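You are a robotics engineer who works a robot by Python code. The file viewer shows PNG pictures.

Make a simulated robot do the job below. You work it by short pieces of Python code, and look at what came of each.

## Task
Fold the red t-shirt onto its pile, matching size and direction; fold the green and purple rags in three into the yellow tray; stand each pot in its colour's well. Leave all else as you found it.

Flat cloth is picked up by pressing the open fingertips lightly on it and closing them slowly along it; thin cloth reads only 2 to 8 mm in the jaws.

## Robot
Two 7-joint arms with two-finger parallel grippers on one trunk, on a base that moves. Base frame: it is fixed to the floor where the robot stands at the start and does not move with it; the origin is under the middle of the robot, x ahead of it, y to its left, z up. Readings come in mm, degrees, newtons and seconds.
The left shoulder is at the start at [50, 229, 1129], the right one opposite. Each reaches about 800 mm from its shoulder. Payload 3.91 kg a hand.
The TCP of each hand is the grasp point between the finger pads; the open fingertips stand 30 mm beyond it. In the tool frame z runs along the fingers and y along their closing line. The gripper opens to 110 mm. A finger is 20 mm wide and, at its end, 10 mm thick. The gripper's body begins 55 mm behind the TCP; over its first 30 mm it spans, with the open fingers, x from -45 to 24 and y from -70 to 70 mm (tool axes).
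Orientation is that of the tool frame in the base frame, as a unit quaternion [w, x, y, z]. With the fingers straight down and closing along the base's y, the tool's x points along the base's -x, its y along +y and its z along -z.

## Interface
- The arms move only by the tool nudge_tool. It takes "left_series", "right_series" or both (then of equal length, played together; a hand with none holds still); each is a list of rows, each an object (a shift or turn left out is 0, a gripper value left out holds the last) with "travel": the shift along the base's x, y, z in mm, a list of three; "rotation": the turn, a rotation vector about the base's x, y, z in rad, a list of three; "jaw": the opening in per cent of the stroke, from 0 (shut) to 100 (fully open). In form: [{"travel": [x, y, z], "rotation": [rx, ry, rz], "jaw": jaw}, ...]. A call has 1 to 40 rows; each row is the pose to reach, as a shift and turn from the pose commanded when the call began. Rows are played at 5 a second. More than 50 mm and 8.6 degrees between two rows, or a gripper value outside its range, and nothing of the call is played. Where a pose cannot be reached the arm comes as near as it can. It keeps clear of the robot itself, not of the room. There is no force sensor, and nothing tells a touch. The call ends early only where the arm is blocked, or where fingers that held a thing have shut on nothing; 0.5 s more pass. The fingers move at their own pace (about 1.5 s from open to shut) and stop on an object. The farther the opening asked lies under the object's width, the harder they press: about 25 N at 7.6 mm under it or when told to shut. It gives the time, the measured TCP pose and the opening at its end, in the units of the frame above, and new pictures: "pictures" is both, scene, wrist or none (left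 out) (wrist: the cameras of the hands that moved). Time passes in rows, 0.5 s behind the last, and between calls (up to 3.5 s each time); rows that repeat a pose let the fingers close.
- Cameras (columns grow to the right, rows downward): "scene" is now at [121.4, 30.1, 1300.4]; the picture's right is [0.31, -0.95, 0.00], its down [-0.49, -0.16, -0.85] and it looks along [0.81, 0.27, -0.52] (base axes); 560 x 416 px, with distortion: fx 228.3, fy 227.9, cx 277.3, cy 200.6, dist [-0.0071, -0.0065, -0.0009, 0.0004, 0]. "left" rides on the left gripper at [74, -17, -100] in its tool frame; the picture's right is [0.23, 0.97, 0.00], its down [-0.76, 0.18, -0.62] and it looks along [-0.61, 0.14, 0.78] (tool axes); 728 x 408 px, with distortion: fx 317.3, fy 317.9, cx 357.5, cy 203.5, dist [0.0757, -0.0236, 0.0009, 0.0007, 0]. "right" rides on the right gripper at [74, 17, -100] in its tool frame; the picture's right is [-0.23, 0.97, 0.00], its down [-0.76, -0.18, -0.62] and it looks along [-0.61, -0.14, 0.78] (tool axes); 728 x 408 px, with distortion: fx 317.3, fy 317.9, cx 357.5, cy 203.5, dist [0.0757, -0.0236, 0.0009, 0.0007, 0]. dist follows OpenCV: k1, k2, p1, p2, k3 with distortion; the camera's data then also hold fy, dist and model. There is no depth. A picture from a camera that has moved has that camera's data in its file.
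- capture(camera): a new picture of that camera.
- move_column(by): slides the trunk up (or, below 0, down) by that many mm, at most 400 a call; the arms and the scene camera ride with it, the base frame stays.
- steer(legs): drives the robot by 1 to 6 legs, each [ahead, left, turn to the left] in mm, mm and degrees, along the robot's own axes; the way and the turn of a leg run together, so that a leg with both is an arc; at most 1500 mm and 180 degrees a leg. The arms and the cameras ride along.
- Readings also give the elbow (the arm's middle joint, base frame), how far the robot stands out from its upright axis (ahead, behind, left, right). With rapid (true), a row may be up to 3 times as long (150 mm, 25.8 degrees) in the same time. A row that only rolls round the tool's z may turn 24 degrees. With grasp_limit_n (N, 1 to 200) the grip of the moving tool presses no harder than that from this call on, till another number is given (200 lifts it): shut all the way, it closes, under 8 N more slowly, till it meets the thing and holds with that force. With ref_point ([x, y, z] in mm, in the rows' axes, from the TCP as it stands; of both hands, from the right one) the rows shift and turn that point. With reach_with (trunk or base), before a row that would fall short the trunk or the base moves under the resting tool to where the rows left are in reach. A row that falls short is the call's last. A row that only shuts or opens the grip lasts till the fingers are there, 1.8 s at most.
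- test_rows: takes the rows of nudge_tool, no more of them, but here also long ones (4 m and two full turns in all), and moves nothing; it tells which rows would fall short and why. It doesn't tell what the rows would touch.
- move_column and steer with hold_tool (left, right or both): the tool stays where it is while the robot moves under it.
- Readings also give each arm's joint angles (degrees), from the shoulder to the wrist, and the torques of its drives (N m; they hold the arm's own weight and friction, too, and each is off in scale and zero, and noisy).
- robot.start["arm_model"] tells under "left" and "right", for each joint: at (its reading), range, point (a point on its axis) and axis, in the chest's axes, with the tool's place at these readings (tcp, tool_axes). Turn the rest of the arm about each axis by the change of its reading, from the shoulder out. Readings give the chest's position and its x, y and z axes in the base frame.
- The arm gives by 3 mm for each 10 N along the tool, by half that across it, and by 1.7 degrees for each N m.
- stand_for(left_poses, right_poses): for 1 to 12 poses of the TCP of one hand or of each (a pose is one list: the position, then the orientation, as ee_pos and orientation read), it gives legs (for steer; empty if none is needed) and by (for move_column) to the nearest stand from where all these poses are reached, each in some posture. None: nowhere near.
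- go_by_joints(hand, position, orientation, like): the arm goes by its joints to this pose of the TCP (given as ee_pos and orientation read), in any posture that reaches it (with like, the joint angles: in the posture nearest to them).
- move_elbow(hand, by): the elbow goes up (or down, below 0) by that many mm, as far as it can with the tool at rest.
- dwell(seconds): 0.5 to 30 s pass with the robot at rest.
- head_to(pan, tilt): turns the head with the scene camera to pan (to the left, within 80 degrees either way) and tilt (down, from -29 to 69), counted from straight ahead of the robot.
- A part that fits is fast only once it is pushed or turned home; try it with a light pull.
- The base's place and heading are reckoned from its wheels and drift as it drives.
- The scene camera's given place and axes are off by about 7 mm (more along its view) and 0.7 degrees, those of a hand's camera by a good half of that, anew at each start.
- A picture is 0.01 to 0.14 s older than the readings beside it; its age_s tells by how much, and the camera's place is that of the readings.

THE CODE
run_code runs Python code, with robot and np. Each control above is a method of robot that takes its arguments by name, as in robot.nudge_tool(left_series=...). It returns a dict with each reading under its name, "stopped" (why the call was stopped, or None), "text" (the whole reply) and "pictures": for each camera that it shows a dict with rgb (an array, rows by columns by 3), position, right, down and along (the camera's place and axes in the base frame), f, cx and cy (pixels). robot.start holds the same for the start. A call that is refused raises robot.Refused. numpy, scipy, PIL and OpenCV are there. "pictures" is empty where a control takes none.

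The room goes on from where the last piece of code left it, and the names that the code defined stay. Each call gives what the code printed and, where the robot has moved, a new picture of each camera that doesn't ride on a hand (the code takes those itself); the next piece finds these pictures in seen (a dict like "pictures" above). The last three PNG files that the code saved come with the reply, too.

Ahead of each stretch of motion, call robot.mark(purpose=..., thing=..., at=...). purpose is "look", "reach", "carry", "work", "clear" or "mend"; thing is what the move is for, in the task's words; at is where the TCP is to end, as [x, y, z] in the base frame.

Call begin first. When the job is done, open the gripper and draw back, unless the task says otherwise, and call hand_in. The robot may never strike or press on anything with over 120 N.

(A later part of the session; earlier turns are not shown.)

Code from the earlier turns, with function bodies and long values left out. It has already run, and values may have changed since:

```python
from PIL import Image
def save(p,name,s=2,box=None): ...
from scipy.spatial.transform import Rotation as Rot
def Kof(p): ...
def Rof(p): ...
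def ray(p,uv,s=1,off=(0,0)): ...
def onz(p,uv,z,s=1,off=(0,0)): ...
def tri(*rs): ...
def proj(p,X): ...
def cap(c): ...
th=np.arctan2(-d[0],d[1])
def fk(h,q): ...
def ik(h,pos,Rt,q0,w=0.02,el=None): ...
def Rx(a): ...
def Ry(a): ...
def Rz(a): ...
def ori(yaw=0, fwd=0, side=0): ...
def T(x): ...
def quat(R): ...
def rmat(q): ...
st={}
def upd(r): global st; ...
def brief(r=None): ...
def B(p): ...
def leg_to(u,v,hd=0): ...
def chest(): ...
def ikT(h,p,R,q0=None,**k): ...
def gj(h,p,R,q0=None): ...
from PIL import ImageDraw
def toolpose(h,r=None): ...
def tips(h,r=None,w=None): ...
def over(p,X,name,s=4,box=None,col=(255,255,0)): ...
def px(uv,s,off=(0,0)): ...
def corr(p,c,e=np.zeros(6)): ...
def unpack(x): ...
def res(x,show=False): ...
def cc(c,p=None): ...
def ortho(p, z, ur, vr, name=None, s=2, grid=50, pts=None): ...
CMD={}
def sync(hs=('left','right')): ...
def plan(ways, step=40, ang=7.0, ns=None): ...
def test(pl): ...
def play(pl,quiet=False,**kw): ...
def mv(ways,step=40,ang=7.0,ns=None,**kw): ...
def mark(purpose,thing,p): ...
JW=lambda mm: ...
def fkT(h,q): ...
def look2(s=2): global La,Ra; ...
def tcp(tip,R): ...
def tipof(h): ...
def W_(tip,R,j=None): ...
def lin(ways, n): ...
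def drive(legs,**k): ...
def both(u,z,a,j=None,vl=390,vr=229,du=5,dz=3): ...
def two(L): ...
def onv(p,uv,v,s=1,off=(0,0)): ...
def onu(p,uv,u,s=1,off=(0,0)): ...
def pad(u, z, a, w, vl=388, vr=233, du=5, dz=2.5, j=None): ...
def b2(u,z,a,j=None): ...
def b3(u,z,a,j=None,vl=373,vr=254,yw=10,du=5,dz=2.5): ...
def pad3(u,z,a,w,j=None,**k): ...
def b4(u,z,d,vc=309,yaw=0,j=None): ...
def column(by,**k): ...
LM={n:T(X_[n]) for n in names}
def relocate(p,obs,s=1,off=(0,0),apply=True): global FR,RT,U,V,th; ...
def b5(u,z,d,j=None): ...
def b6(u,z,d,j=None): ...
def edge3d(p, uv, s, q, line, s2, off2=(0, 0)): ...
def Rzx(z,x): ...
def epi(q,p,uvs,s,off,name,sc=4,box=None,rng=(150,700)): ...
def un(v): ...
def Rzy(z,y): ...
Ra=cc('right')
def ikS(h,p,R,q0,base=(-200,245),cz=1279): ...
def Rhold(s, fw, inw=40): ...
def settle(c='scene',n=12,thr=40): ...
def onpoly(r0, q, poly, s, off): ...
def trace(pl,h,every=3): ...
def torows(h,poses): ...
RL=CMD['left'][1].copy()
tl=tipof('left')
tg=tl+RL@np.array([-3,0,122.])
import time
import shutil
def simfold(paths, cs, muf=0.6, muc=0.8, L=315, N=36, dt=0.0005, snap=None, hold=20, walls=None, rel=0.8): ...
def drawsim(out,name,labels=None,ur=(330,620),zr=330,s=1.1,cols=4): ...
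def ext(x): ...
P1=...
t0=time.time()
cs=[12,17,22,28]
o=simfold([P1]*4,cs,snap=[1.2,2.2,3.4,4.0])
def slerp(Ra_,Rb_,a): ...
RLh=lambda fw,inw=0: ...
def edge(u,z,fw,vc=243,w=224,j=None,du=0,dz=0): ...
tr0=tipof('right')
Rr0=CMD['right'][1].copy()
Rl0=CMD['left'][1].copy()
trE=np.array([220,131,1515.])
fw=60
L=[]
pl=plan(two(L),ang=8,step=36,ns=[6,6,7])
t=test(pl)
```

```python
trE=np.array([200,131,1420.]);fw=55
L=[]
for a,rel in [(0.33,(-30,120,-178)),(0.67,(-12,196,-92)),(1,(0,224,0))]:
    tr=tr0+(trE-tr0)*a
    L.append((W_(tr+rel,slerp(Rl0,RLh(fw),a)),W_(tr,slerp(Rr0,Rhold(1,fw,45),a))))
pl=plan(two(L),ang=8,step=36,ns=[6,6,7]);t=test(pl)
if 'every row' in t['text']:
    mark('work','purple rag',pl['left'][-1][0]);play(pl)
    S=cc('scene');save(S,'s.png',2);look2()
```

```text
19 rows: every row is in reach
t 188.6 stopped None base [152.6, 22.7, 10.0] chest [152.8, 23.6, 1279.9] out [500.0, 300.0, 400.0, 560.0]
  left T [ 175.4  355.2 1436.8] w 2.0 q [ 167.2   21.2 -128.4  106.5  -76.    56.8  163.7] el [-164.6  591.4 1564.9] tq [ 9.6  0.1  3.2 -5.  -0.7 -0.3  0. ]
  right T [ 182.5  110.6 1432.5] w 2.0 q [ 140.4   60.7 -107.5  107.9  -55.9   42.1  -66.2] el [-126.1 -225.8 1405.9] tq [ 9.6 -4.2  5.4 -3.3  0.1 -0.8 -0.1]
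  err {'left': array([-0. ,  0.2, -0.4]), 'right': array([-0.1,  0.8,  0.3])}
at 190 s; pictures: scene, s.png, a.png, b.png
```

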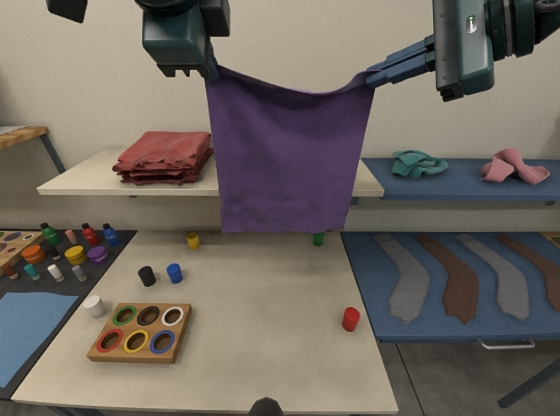

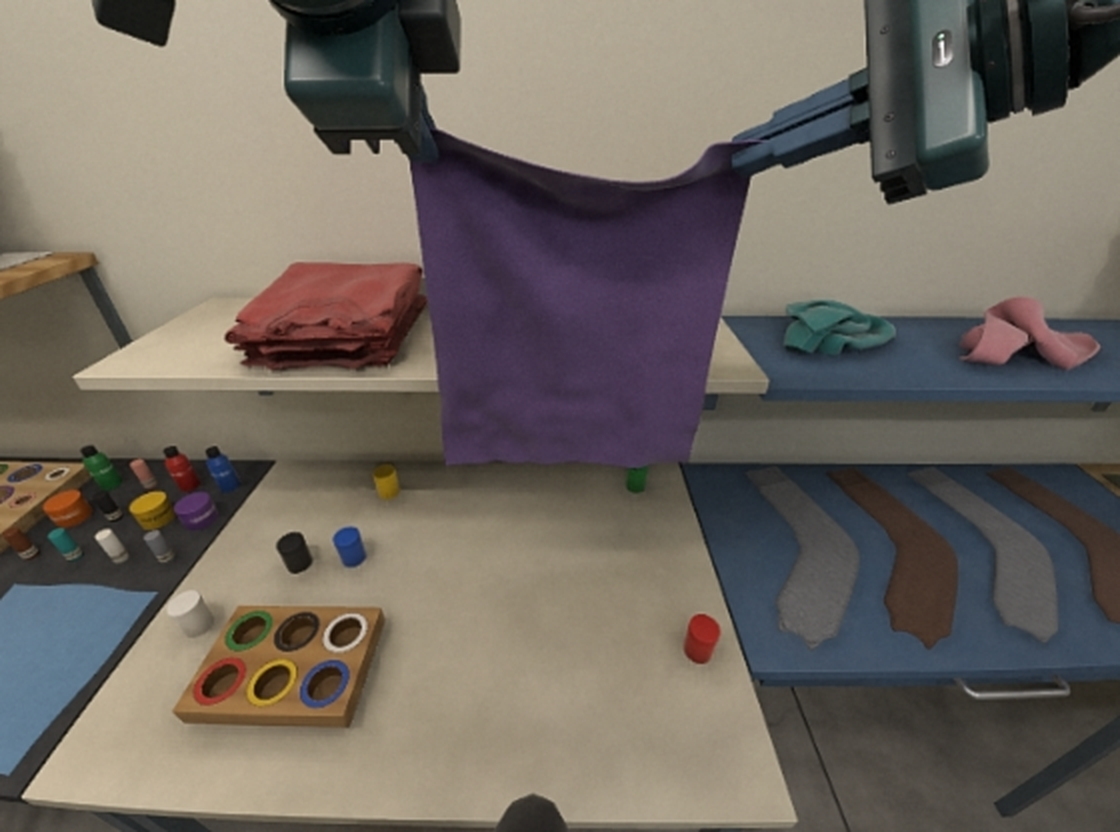

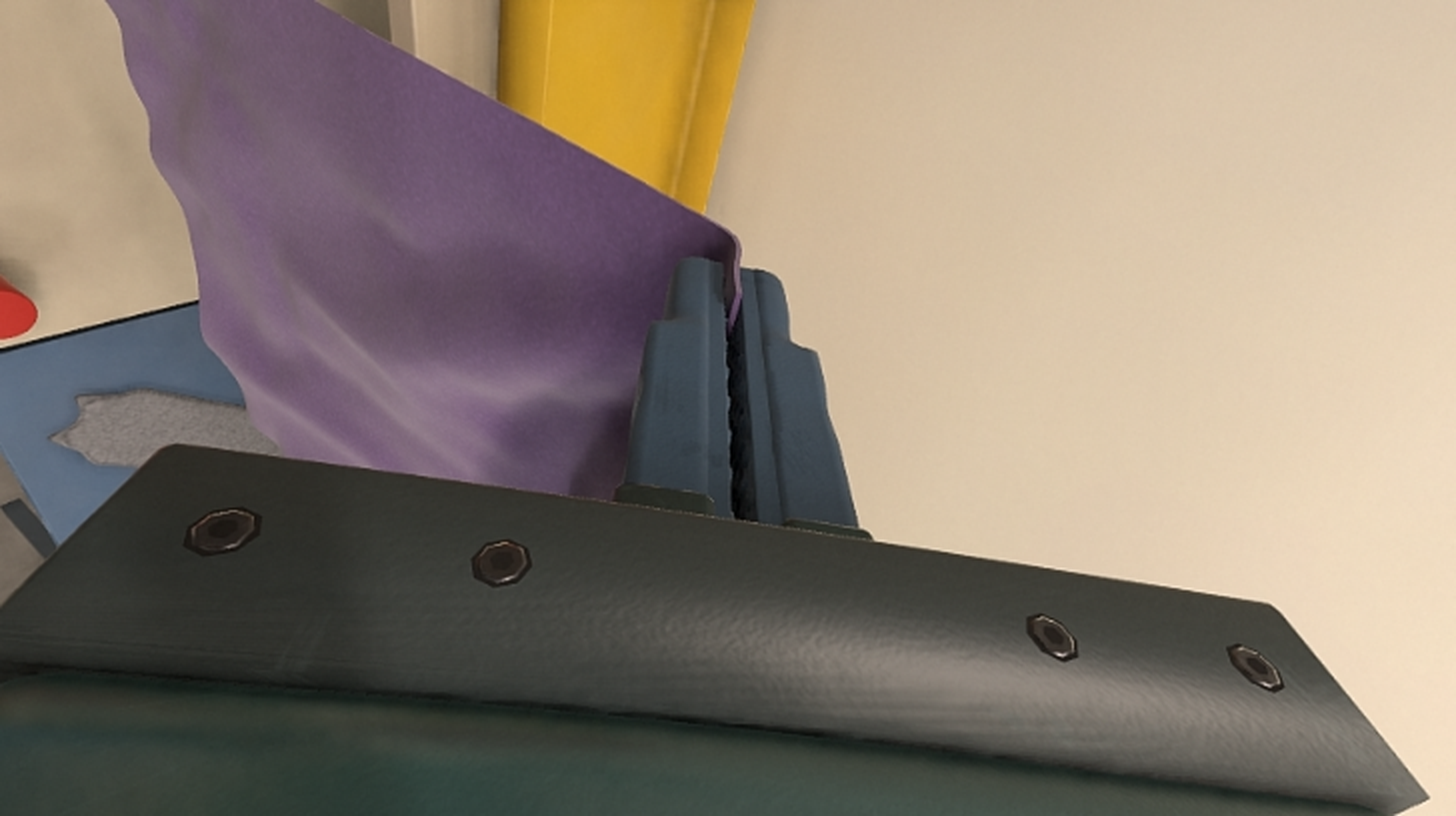

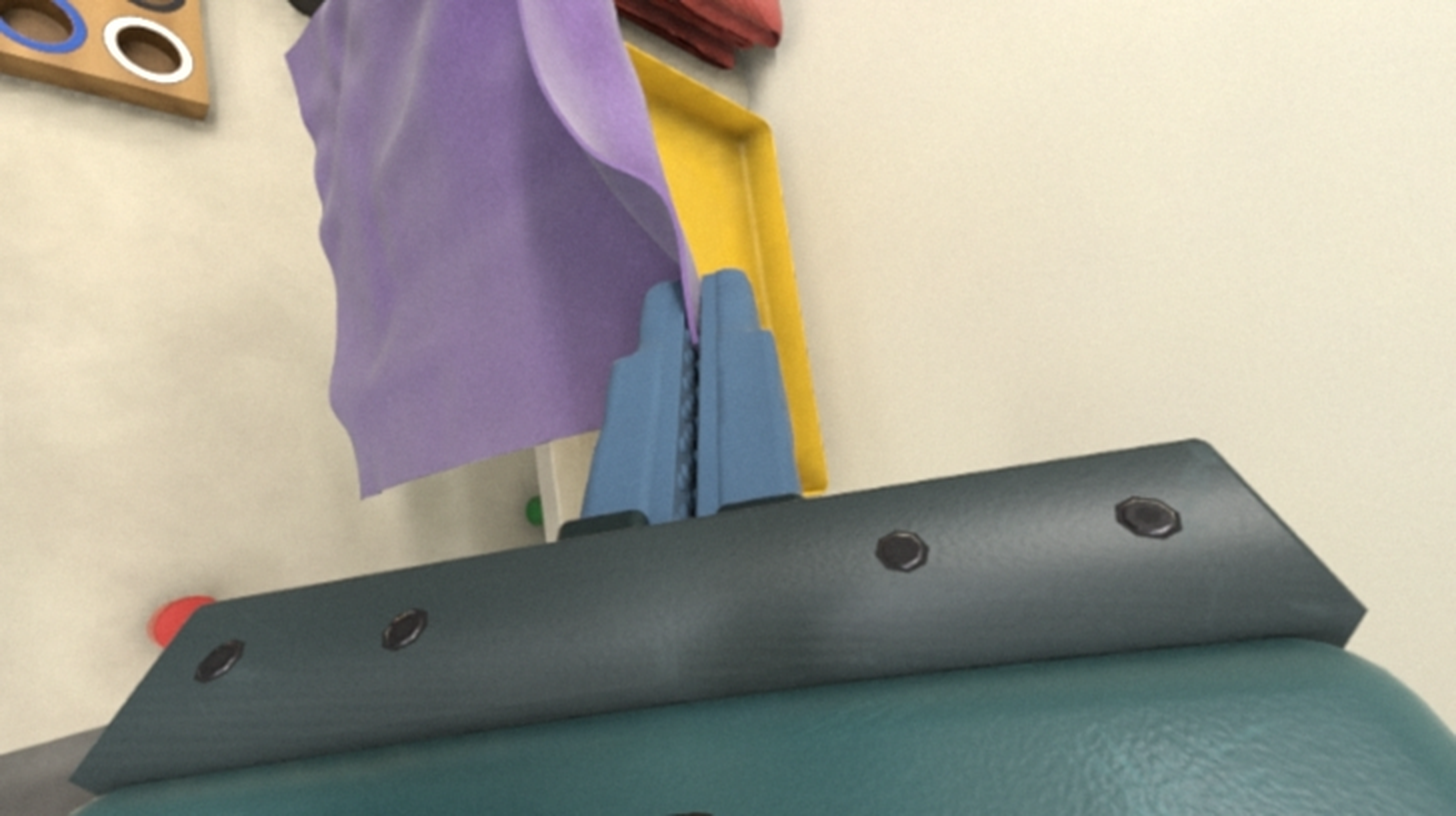

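```python
C1,e=tri(ray(S,(447,464),2),ray(Ra,(287,55),2));print(T(C1),e)
C2,e=tri(ray(S,(690,463),2),ray(Ra,(361,498),2));print(T(C2),e,np.linalg.norm(C1-C2))
for uv in [(447,464),(690,463),(412,160),(750,178),(630,183),(570,463)]: print(uv,onu(ray(S,uv,2),203) if onu.__code__.co_argcount==2 else onu(S,uv,203,2))
```

```text
[ 205.   379.1 1123.7] [0.1, 0.1]
[ 218.8  116.3 1117.9] [3.3, 3.3] 263.23781470662476
(447, 464) [ 203.   378.4 1125.3]
(690, 463) [ 203.   118.8 1129.2]
(412, 160) [ 203.   367.4 1415.2]
(750, 178) [ 203.   118.8 1404. ]
(630, 183) [ 203.   207.2 1400.2]
(570, 463) [ 203.   246.5 1128.1]
at 190 s; pictures: none, as the robot has not moved
```

```python
def zp(a=520,b=497,c=400,hc=208,d=540,hd=125,e=500,he=102,f=424):
    return [(0,a,330,30),(0.8,a,330,30),(1.2,a,308,30),(1.8,b,280,30),(2.8,c,hc,30),(4.0,d,hd,30),(4.6,e,he,30),(5.8,f,18,35),(6.1,f,18,35)]
var=[dict(),dict(c=392,hc=205,d=535,hd=122),dict(a=525,b=505,c=392,hc=203,d=535,hd=125,e=490,he=100)]
pars=[(13,0.4,0.8),(17,0.4,0.8),(17,0.9,0.8),(21,0.6,0.8)]
PP=[zp(**v) for v in var for p in pars]
o=simfold(PP,[p[0] for v in var for p in pars],[p[1] for v in var for p in pars],[p[2] for v in var for p in pars],L=320,snap=[1.8,2.8,4.0,4.6])
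drawsim(o,'s.png')
for k,x in enumerate(list(o.values())[-1]): print(k//4,pars[k%4],ext(x))
sh=95
L=[edge(u-sh,1171+h,f_,vc=247,w=232) for u,h,f_ in [(330,355,65),(520,345,68),(520,308,68),(497,280,65),(395,205,60),(535,125,60),(495,100,60),(424,18,55)]]
pl={h:[(w[0],w[1],0) for w in v] for h,v in two(L).items()};t=test(pl);trace(pl,'left',1);trace(pl,'right',1)
```

```text
0 (13, 0.4, 0.8) ([528, 428, 523, 408], 14)
0 (17, 0.4, 0.8) ([525, 426, 518, 408], 17)
0 (17, 0.9, 0.8) ([525, 426, 519, 408], 17)
0 (21, 0.6, 0.8) ([528, 422, 507, 405], 22)
1 (13, 0.4, 0.8) ([528, 419, 510, 402], 13)
1 (17, 0.4, 0.8) ([525, 425, 514, 407], 17)
1 (17, 0.9, 0.8) ([525, 425, 514, 407], 17)
1 (21, 0.6, 0.8) ([528, 420, 504, 401], 23)
2 (13, 0.4, 0.8) ([533, 426, 515, 403], 14)
2 (17, 0.4, 0.8) ([530, 429, 515, 405], 17)
2 (17, 0.9, 0.8) ([530, 430, 516, 405], 17)
2 (21, 0.6, 0.8) ([533, 422, 502, 401], 24)
8 rows: every row is in reach
1 [ 167.   19. -127.   91.  -77.   57.  154.] 0.0 el [-163.  582. 1567.] wr [  36.  363. 1619.]
2 [ 138.    5. -127.   46.  -77.   49.  133.] 0.0 el [ -27.  505. 1504.] wr [ 221.  363. 1598.]
3 [ 139.    7. -130.   56.  -82.   44.  142.] 0.0 el [ -31.  518. 1507.] wr [ 221.  363. 1561.]
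4 [ 143.   10. -132.   66.  -83.   45.  148.] 0.0 el [ -44.  532. 1517.] wr [ 203.  363. 1544.]
5 [ 154.   17. -135.   99.  -92.   45.  171.] 0.0 el [-100.  571. 1545.] wr [ 110.  363. 1486.]
6 [ 130.    8. -139.   70.  -95.   36.  163.] 0.0 el [   3.  524. 1468.] wr [ 249.  363. 1406.]
7 [ 124.   19. -123.   84. -116.   49.  172.] 0.0 el [  10.  580. 1440.] wr [ 210.  363. 1381.]
8 [ 102.   31.  -99.  102. -135.   71.  172.] 0.0 el [  28.  638. 1335.] wr [ 149.  363. 1315.]
1 [ 141.   51. -101.   90.  -52.   46.  -76.] 0.0 el [-102. -194. 1440.] wr [  94.  -25. 1592.]
2 [ 120.   21.  -90.   30.  -42.   57. -112.] 0.1 el [  21.  -54. 1426.] wr [ 281.  -25. 1574.]
3 [ 117.   27.  -91.   43.  -43.   50. -110.] 0.0 el [  17.  -87. 1408.] wr [ 281.  -25. 1537.]
4 [ 117.   34.  -94.   57.  -45.   45. -103.] 0.0 el [   1. -121. 1402.] wr [ 261.  -25. 1517.]
5 [ 124.   54. -105.   95.  -55.   33.  -83.] 0.0 el [ -69. -201. 1388.] wr [ 165.  -25. 1454.]
6 [ 101.   35.  -92.   57.  -44.   39. -112.] 0.0 el [  25. -123. 1329.] wr [ 305.  -25. 1374.]
7 [ 102.   43.  -96.   74.  -47.   30. -106.] 0.0 el [  -2. -161. 1326.] wr [ 265.  -25. 1349.]
8 [ 102.   53. -107.   94.  -52.   19.  -98.] 0.0 el [ -39. -200. 1316.] wr [ 202.  -25. 1278.]
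at 191 s; pictures: scene, s.png
```

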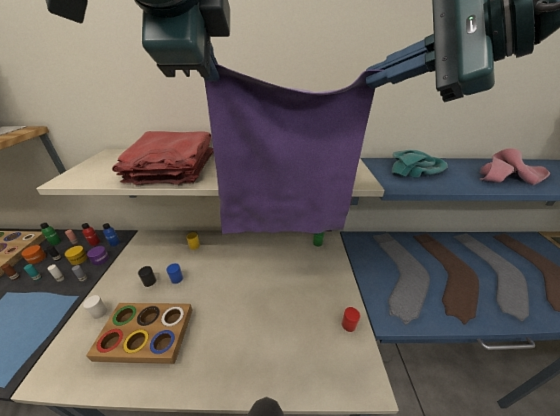

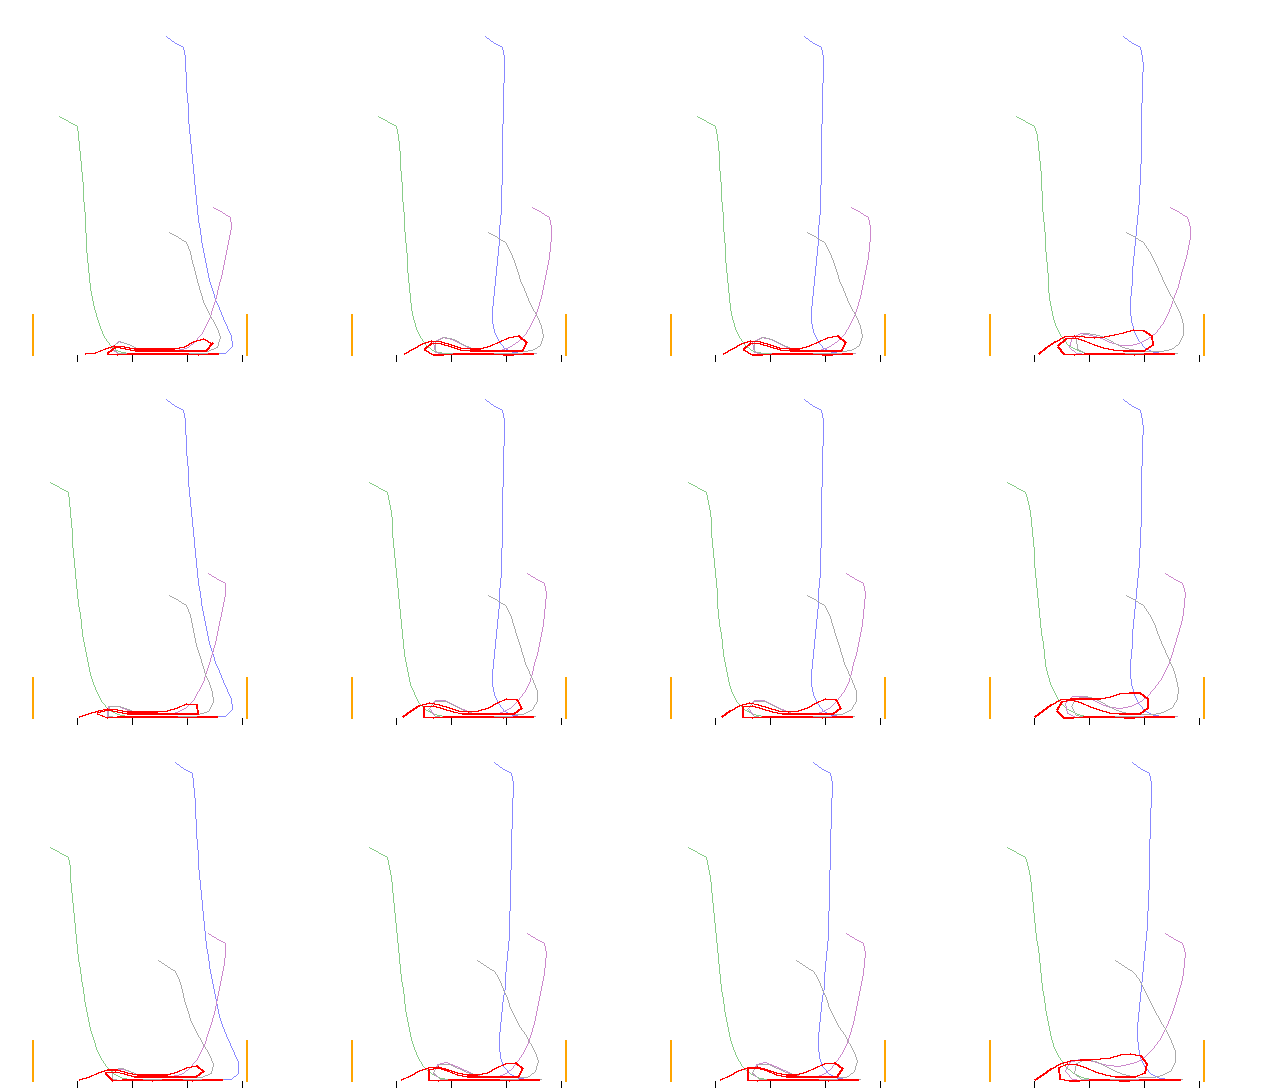

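```python
def boxpts(x,y,z,s=8):
    g=np.meshgrid(*[np.linspace(a,b,max(2,int((b-a)/s)+1)) for a,b in(x,y,z)]);return np.stack([a.ravel() for a in g],1)
def gpts(h,j=0):
    cy=-17 if h=='left' else 17;o=j*1.1/2
    P=[boxpts((-25,25),(-72,72),(-120,-55)),boxpts((-46,-25),(-22,22),(-100,-55)),boxpts((55,100),(cy-22,cy+22),(-140,-90)),boxpts((-40,40),(-40,40),(-230,-120)),
       boxpts((-10,10),(o,o+16),(-55,0)),boxpts((-10,10),(-o-16,-o),(-55,0))]
    return np.concatenate(P)
def boxd(P,lo,hi):
    d=np.maximum(np.array(lo)-P,P-np.array(hi));return np.where((d>0).any(1),np.linalg.norm(np.maximum(d,0),axis=1),d.max(1)).min()
ENV={'shelf':((310,0,1148),(585,862,1168)),'rimF':((355,75,1168),(364,415,1208)),'rimB':((550,72,1168),(560,412,1208)),'rimR':((355,72,1168),(560,85,1208)),'rimL':((355,405,1168),(560,418,1208)),'pile':((318,465,1168),(562,672,1245)),'wall':((585,-500,0),(700,2000,2000)),'shelf2':((295,-900,1120),(585,-5,1150))}
def clear(pl,env=None):
    for h,rows in pl.items():
        best={}
        for i,(p,R,j) in enumerate(rows):
            P=gpts(h,j)@R.T+p
            for n,(lo,hi) in (env or ENV).items():
                d=boxd(P,lo,hi)
                if n not in best or d<best[n][0]: best[n]=(round(float(d)),i+1)
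        print(h,{n:v for n,v in best.items() if v[0]<60})
def edge(u,z,fw,vc=247,w=232,j=None,du=0,dz=0,inw=42):
    return (W_([u+du,vc+w/2,z+dz],RLh(fw),j),W_([u,vc-w/2,z],Rhold(1,fw,inw),j))
ZP=[(505,308,66,42),(483,280,64,42),(382,205,56,42),(522,124,55,42),(486,100,48,40),(424,22,32,38)]
path=[(0,505,330,24),(0.8,505,330,24)]+[(t,u,h,90-f) for t,(u,h,f,_) in zip([1.2,1.8,2.8,4.0,4.6,5.8],ZP)]+[(6.1,424,22,58)]
o=simfold([path]*4,[p[0] for p in pars],[p[1] for p in pars],[p[2] for p in pars],L=320,snap=[1.8,2.8,4.0,4.6,6.0]);drawsim(o,'s.png')
print([ext(x) for x in list(o.values())[-1]])
L=[edge(u,1171+h,f_,inw=iw) for u,h,f_,iw in ZP];clear({h:[(w[0],w[1],0) for w in v] for h,v in two(L).items()})
L=[edge(u-sh,1171+h,f_,inw=iw) for u,h,f_,iw in [(330,355,65,42),(505,345,68,42)]+ZP]
pl={h:[(w[0],w[1],0) for w in v] for h,v in two(L).items()};t=test(pl);trace(pl,'left',1)
```

```text
[([515, 415, 506, 401], 14), ([511, 412, 513, 409], 17), ([511, 411, 513, 409], 17), ([513, 412, 514, 423], 21)]
left {'shelf': (42, 6), 'rimF': (27, 6), 'rimL': (32, 6), 'pile': (29, 6)}
right {'shelf': (31, 6), 'rimF': (12, 6), 'rimR': (9, 6)}
8 rows: every row is in reach
1 [ 167.   19. -127.   91.  -77.   57.  154.] 0.0 el [-163.  582. 1567.] wr [  36.  363. 1619.]
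2 [ 141.    7. -128.   53.  -78.   48.  137.] 0.0 el [ -39.  515. 1514.] wr [ 206.  363. 1598.]
3 [ 141.    8. -130.   59.  -80.   47.  142.] 0.0 el [ -39.  524. 1513.] wr [ 209.  363. 1569.]
4 [ 145.   11. -132.   69.  -83.   46.  149.] 0.0 el [ -53.  538. 1523.] wr [ 190.  363. 1548.]
5 [ 155.   17. -134.   98.  -85.   48.  165.] 0.0 el [-105.  573. 1547.] wr [ 105.  363. 1499.]
6 [ 131.    9. -137.   69.  -87.   40.  155.] 0.0 el [   0.  528. 1471.] wr [ 247.  363. 1421.]
7 [ 133.   11. -135.   76.  -82.   44.  153.] 0.0 el [  -7.  541. 1478.] wr [ 228.  363. 1418.]
8 [ 130.   14. -133.   83.  -74.   50.  150.] 0.0 el [  -1.  556. 1466.] wr [ 212.  363. 1380.]
at 191 s; pictures: scene, s.png
```

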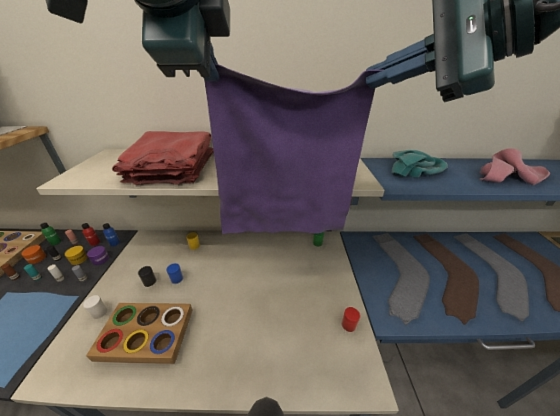

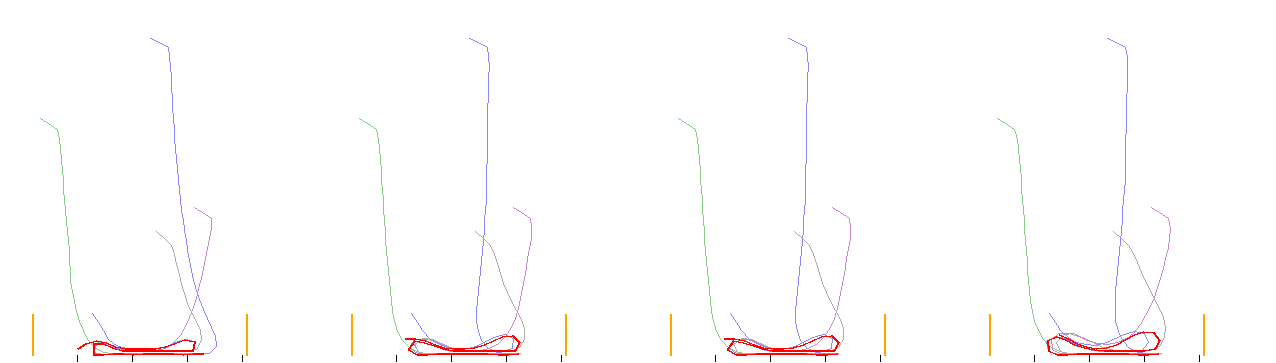

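```python
pl=plan(two([edge(215,1470,60,w=229),edge(240,1526,66)]),ns=[3,4]);t=test(pl)
if 'every row' in t['text']:
    mark('carry','purple rag',pl['left'][-1][0]+[95,0,0]);play(pl)
    x,y,a=st['robot x, y, heading'];print(T([x,y,0]),a-np.degrees(th))
    drive([[95,0,0]])
    S=cc('scene');save(S,'s.png',2);look2()
    for n in LM: print(n,(proj(S,B(LM[n]))[0]*2+.5).round(0))
```

```text
7 rows: every row is in reach
t 192.6 stopped None base [152.5, 22.7, 10.0] chest [152.9, 23.5, 1279.4] out [540.0, 300.0, 420.0, 520.0]
  left T [ 212.9  363.2 1538. ] w 2.0 q [ 152.8   26.1 -107.3   90.9  -93.1   71.2  155.4] el [-105.1  612.6 1532. ] tq [12.3  0.2  4.4 -4.  -0.9 -0.5  0. ]
  right T [ 220.1  111.7 1535.2] w 2.0 q [ 142.4   50.3 -102.7   90.4  -55.8   45.   -72.7] el [-103.8 -189.7 1446.2] tq [11.7 -3.4  4.9 -2.7 -0.1 -0.9 -0. ]
  err {'left': array([ 0.3,  0.2, -0.2]), 'right': array([0.5, 0.8, 0.1])}
[-290.4  263.2    0. ] 0.4215978494377346
t 194.2 stopped None base [247.0, 42.4, 9.6] chest [248.5, 40.1, 1279.6] out [540.0, 300.0, 420.0, 520.0]
  left T [ 309.9  363.9 1537.3] w 2.0 q [ 152.8   26.1 -107.3   90.9  -93.1   71.2  155.4] el [  -9.8  613.7 1532. ] tq [12.2  0.1  4.7 -4.5 -0.9 -0.5 -0. ]
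  right T [ 317.4  111.9 1534.4] w 2.0 q [ 142.4   50.4 -102.7   90.5  -55.8   45.   -72.7] el [  -8.3 -189.6 1445.1] tq [10.9 -3.9  5.4 -3.2  0.  -0.9 -0.1]
  base T [-193.9  266.9    0. ] 0.02159784943773424
w_green [206. 705.]
w_black [260. 706.]
w_white [315. 708.]
w_red [169. 770.]
w_yellow [228. 773.]
w_blue [289. 773.]
t_hemL [333. 889.]
t_hemR [699. 895.]
t_slLt [366. 569.]
t_slLb [382. 623.]
t_slRt [703. 572.]
t_slRb [680. 627.]
t_pitR [653. 619.]
t_pitL [410. 617.]
t_FR [837. 952.]
t_FL [-40. 894.]
t_neckR [566. 517.]
t_neckL [507. 516.]
t_BL [251. 492.]
y_BL [456. 304.]
y_BR [689. 306.]
y_FR [724. 372.]
s_FL [  1. 421.]
s_FR [804. 424.]
p_BL [276. 307.]
p_BR [403. 304.]
at 196 s; pictures: scene, s.png, a.png, b.png
```

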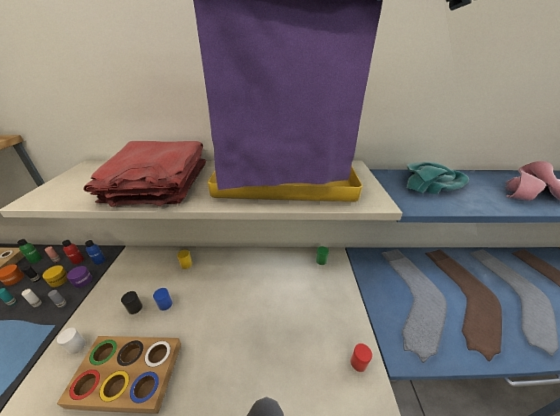

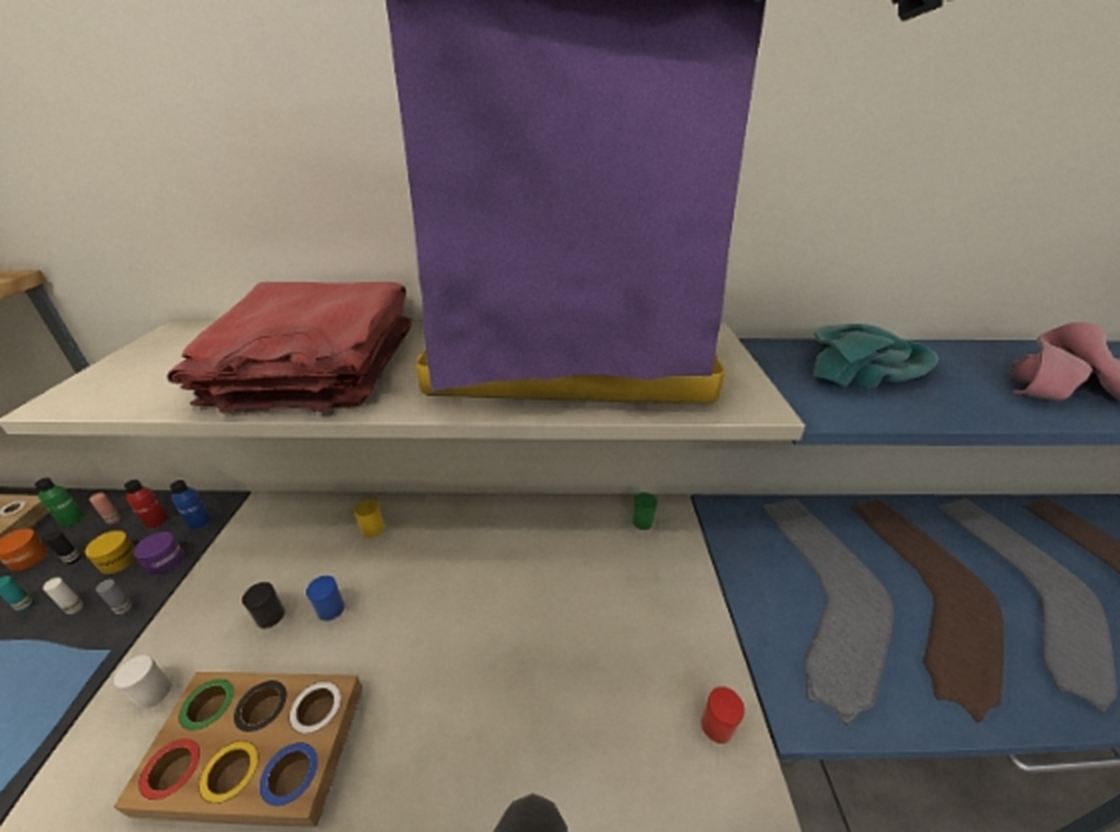

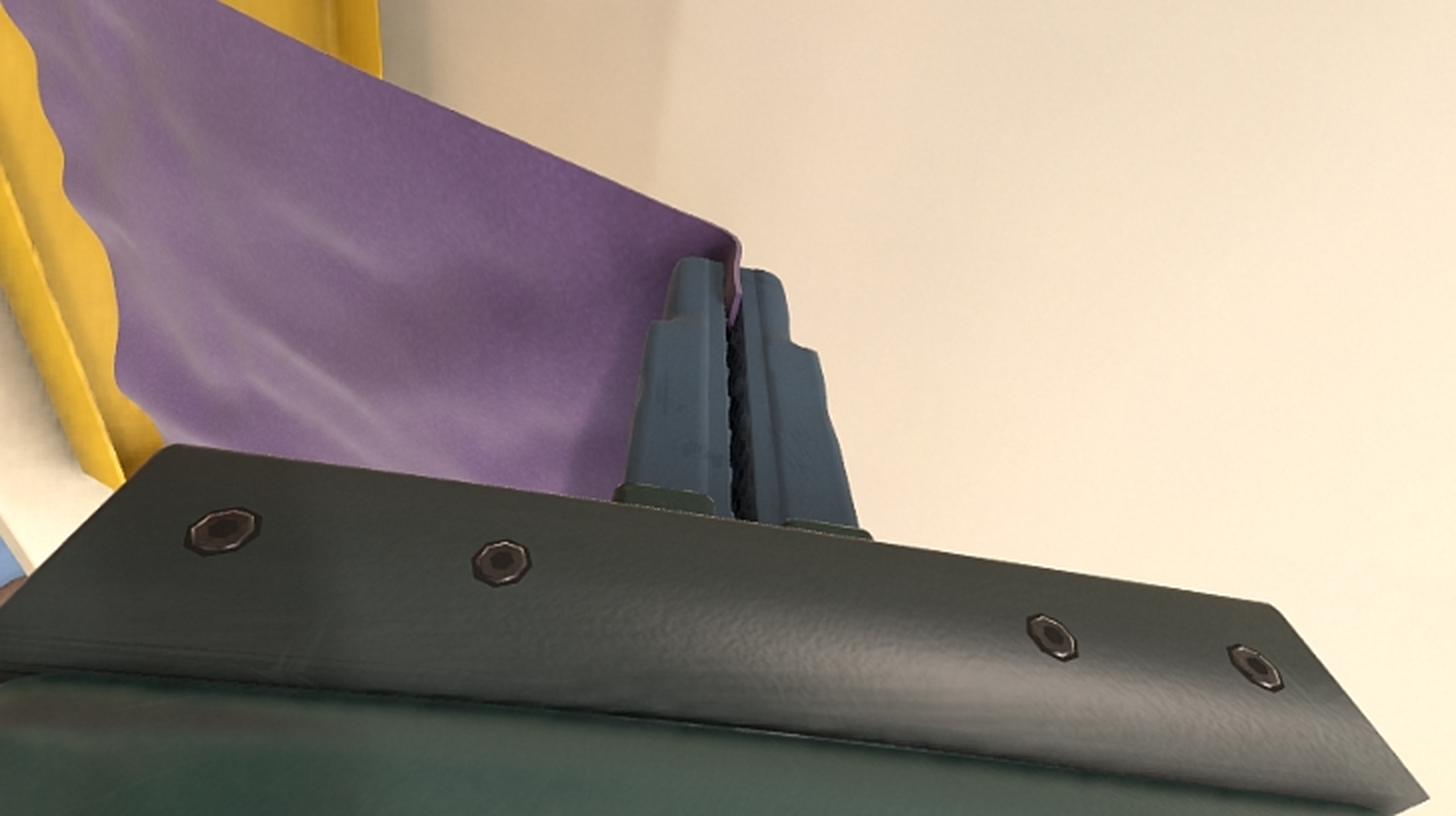

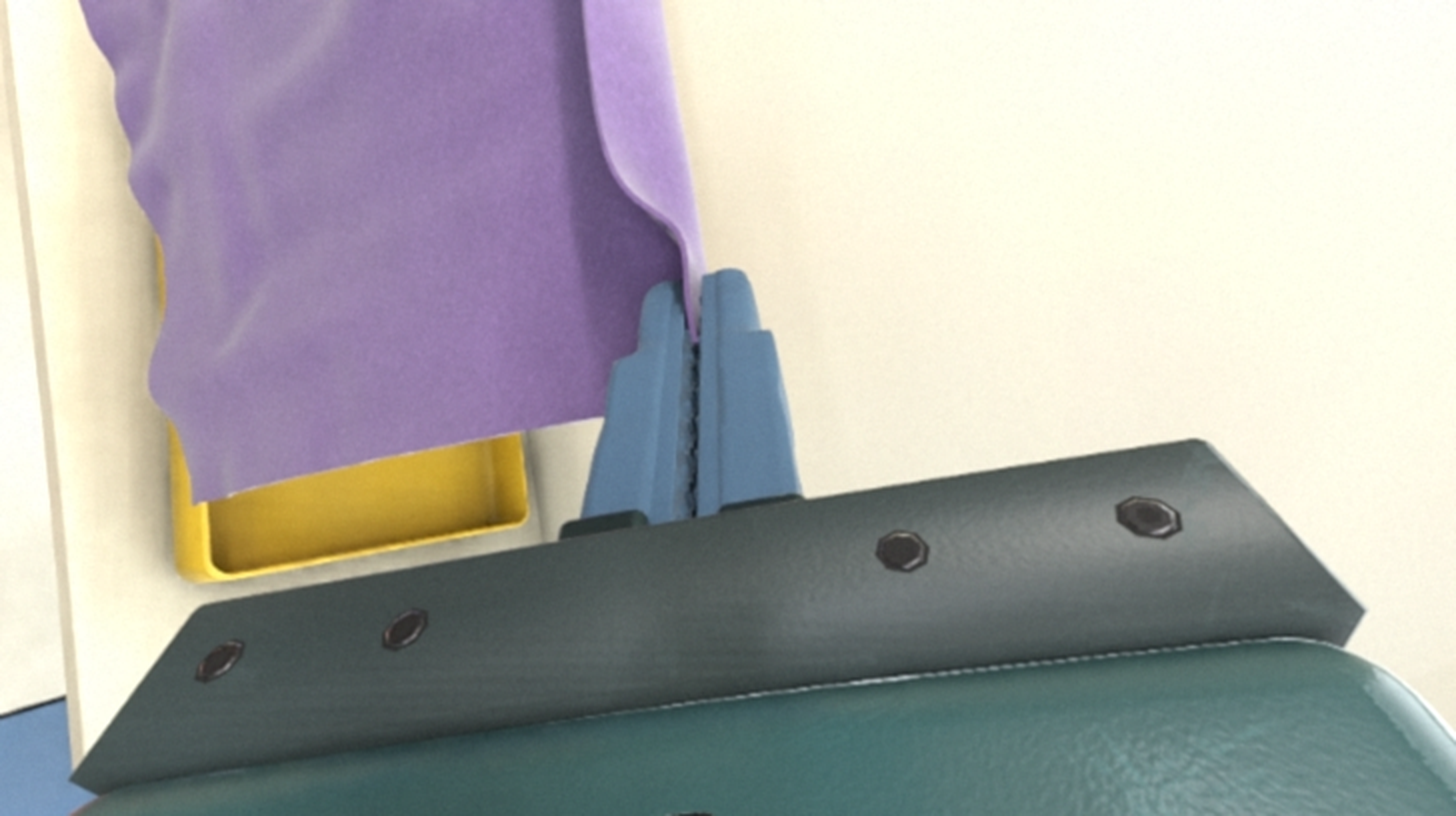

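```python
relocate(S,{'w_green':(206,705),'w_black':(260,705),'w_white':(315,707),'w_red':(169,769),'w_yellow':(229,772),'w_blue':(290,773),'s_FR':(804,425),'s_FL':(1,421),'y_FR':(724,372)},2)
pl=plan(two([edge(490,1171+345,68),edge(505,1171+310,66)]),ns=[9,4]);t=test(pl)
if 'every row' in t['text']:
    mark('carry','purple rag',pl['left'][-1][0]);play(pl)
    S=cc('scene');save(S,'s.png',4,(170,0,400,220));look2()
```

```text
shift [0.13, 0.02, -0.04] res [ 0.3 -0.3  0.2  0.5  0.   0.   0.1  0.3 -0.4  0.  -0.5 -0.1  0.2 -0.4  0.3 -0.1 -0.1 -0.3 -0. ]
13 rows: every row is in reach
t 201.8 stopped None base [247.4, 42.4, 9.6] chest [248.1, 40.0, 1279.9] out [710.0, 300.0, 360.0, 430.0]
  left T [ 476.9  362.6 1493.2] w 2.0 q [ 133.3   13.1 -110.8   59.1  -97.6   56.8  142.2] el [  82.   547.7 1483.9] tq [18.7  0.8  4.6 -3.3 -0.8 -0.6  0.1]
  right T [ 483.4  110.9 1490. ] w 2.0 q [ 120.4   31.   -94.9   52.   -47.4   46.7 -100.4] el [  97.1 -104.9 1418.2] tq [16.3 -1.8  4.9 -1.7  0.3 -0.8 -0.1]
  err {'left': array([-0.7, -0.4, -0. ]), 'right': array([-1.3, -0.1, -0.1])}
at 203 s; pictures: scene, s.png, a.png, b.png
```

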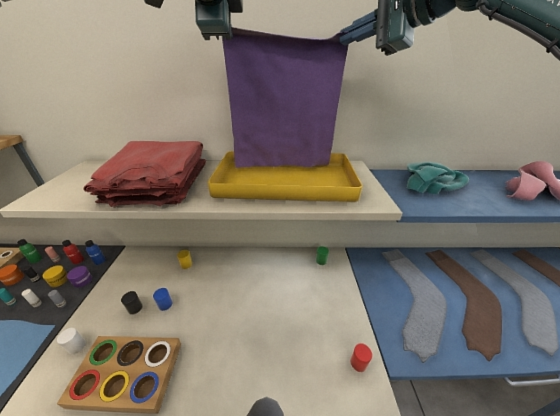

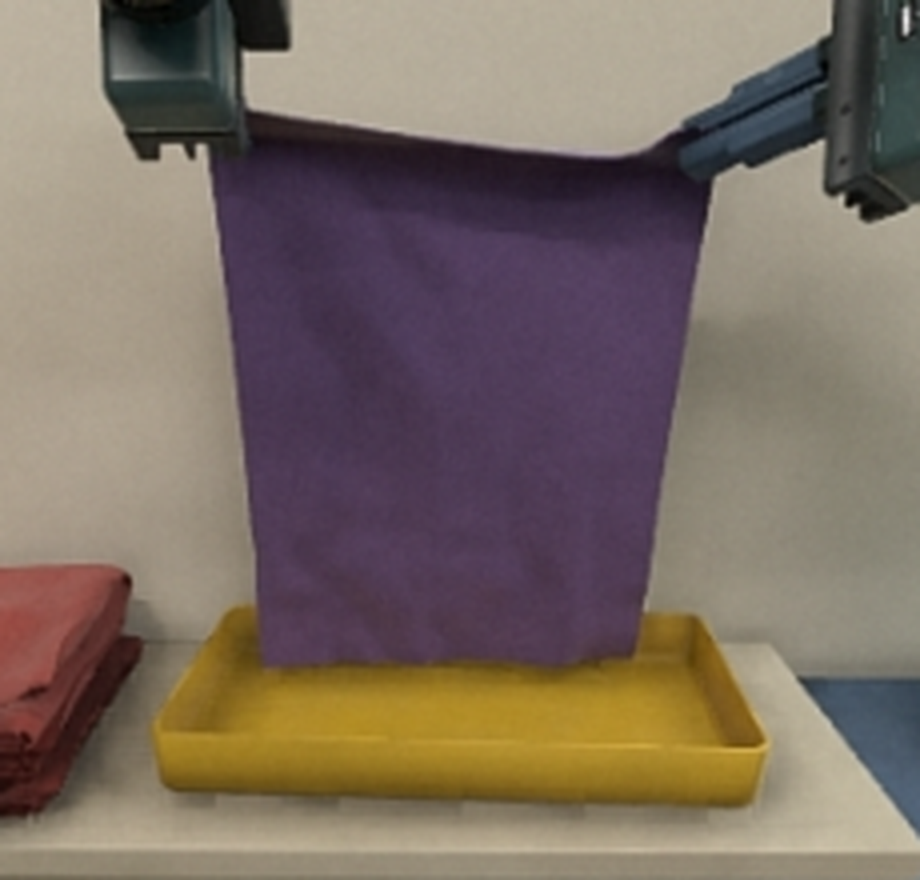

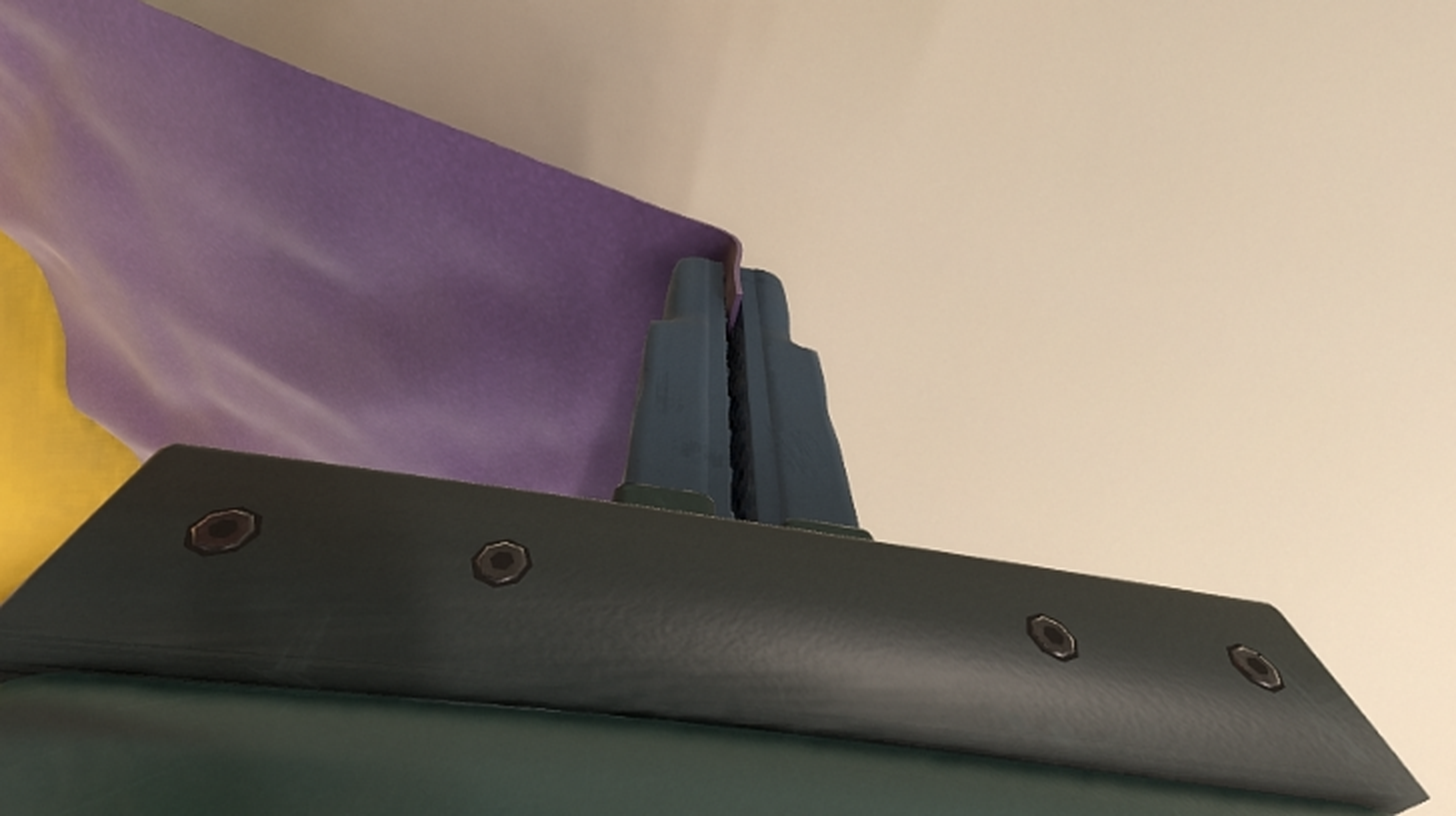

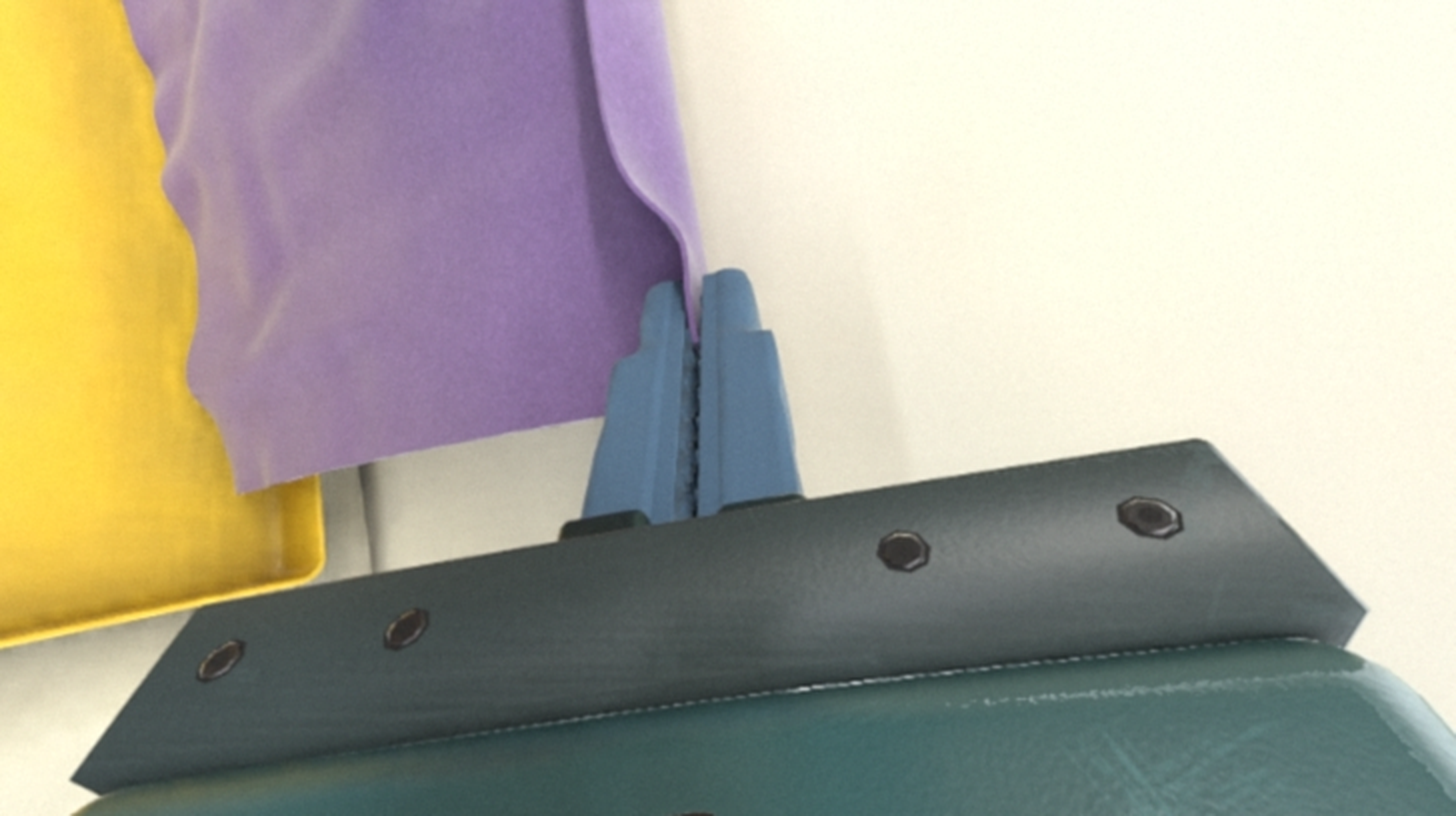

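```python
C2,e=tri(ray(S,(636,657),4,(170,0)),ray(Ra,(238,494),2));print(T(C2),e)
F0=1171
pl=plan(two([edge(478,F0+280,64),edge(382,F0+205,56)]),ns=[3,6]);t=test(pl)
if 'every row' in t['text']:
    mark('work','purple rag',pl['left'][-1][0]);play(pl)
    S=cc('scene');save(S,'s.png',4,(170,20,400,220));look2()
```

```text
[ 528.2  120.3 1183.7] [0.0, 0.0]
9 rows: every row is in reach
t 205.5 stopped None base [247.4, 42.5, 9.6] chest [248.3, 40.1, 1279.4] out [590.0, 300.0, 420.0, 540.0]
  left T [ 356.1  363.8 1393.2] w 2.0 q [ 140.7   27.1 -113.1   98.6  -99.2   65.2  164.3] el [  40.3  619.3 1494. ] tq [14.7 -0.6  5.8 -4.  -0.8 -0.2 -0. ]
  right T [ 363.1  111.1 1388.8] w 2.0 q [ 129.6   53.4 -108.5   97.   -58.3   35.8  -73.5] el [  17.1 -201.1 1402.1] tq [12.5 -3.8  6.2 -2.6  0.1 -0.8 -0. ]
  err {'left': array([-1. ,  0.8,  0.4]), 'right': array([-0.5,  0.2,  0.3])}
at 206 s; pictures: scene, s.png, a.png, b.png
```

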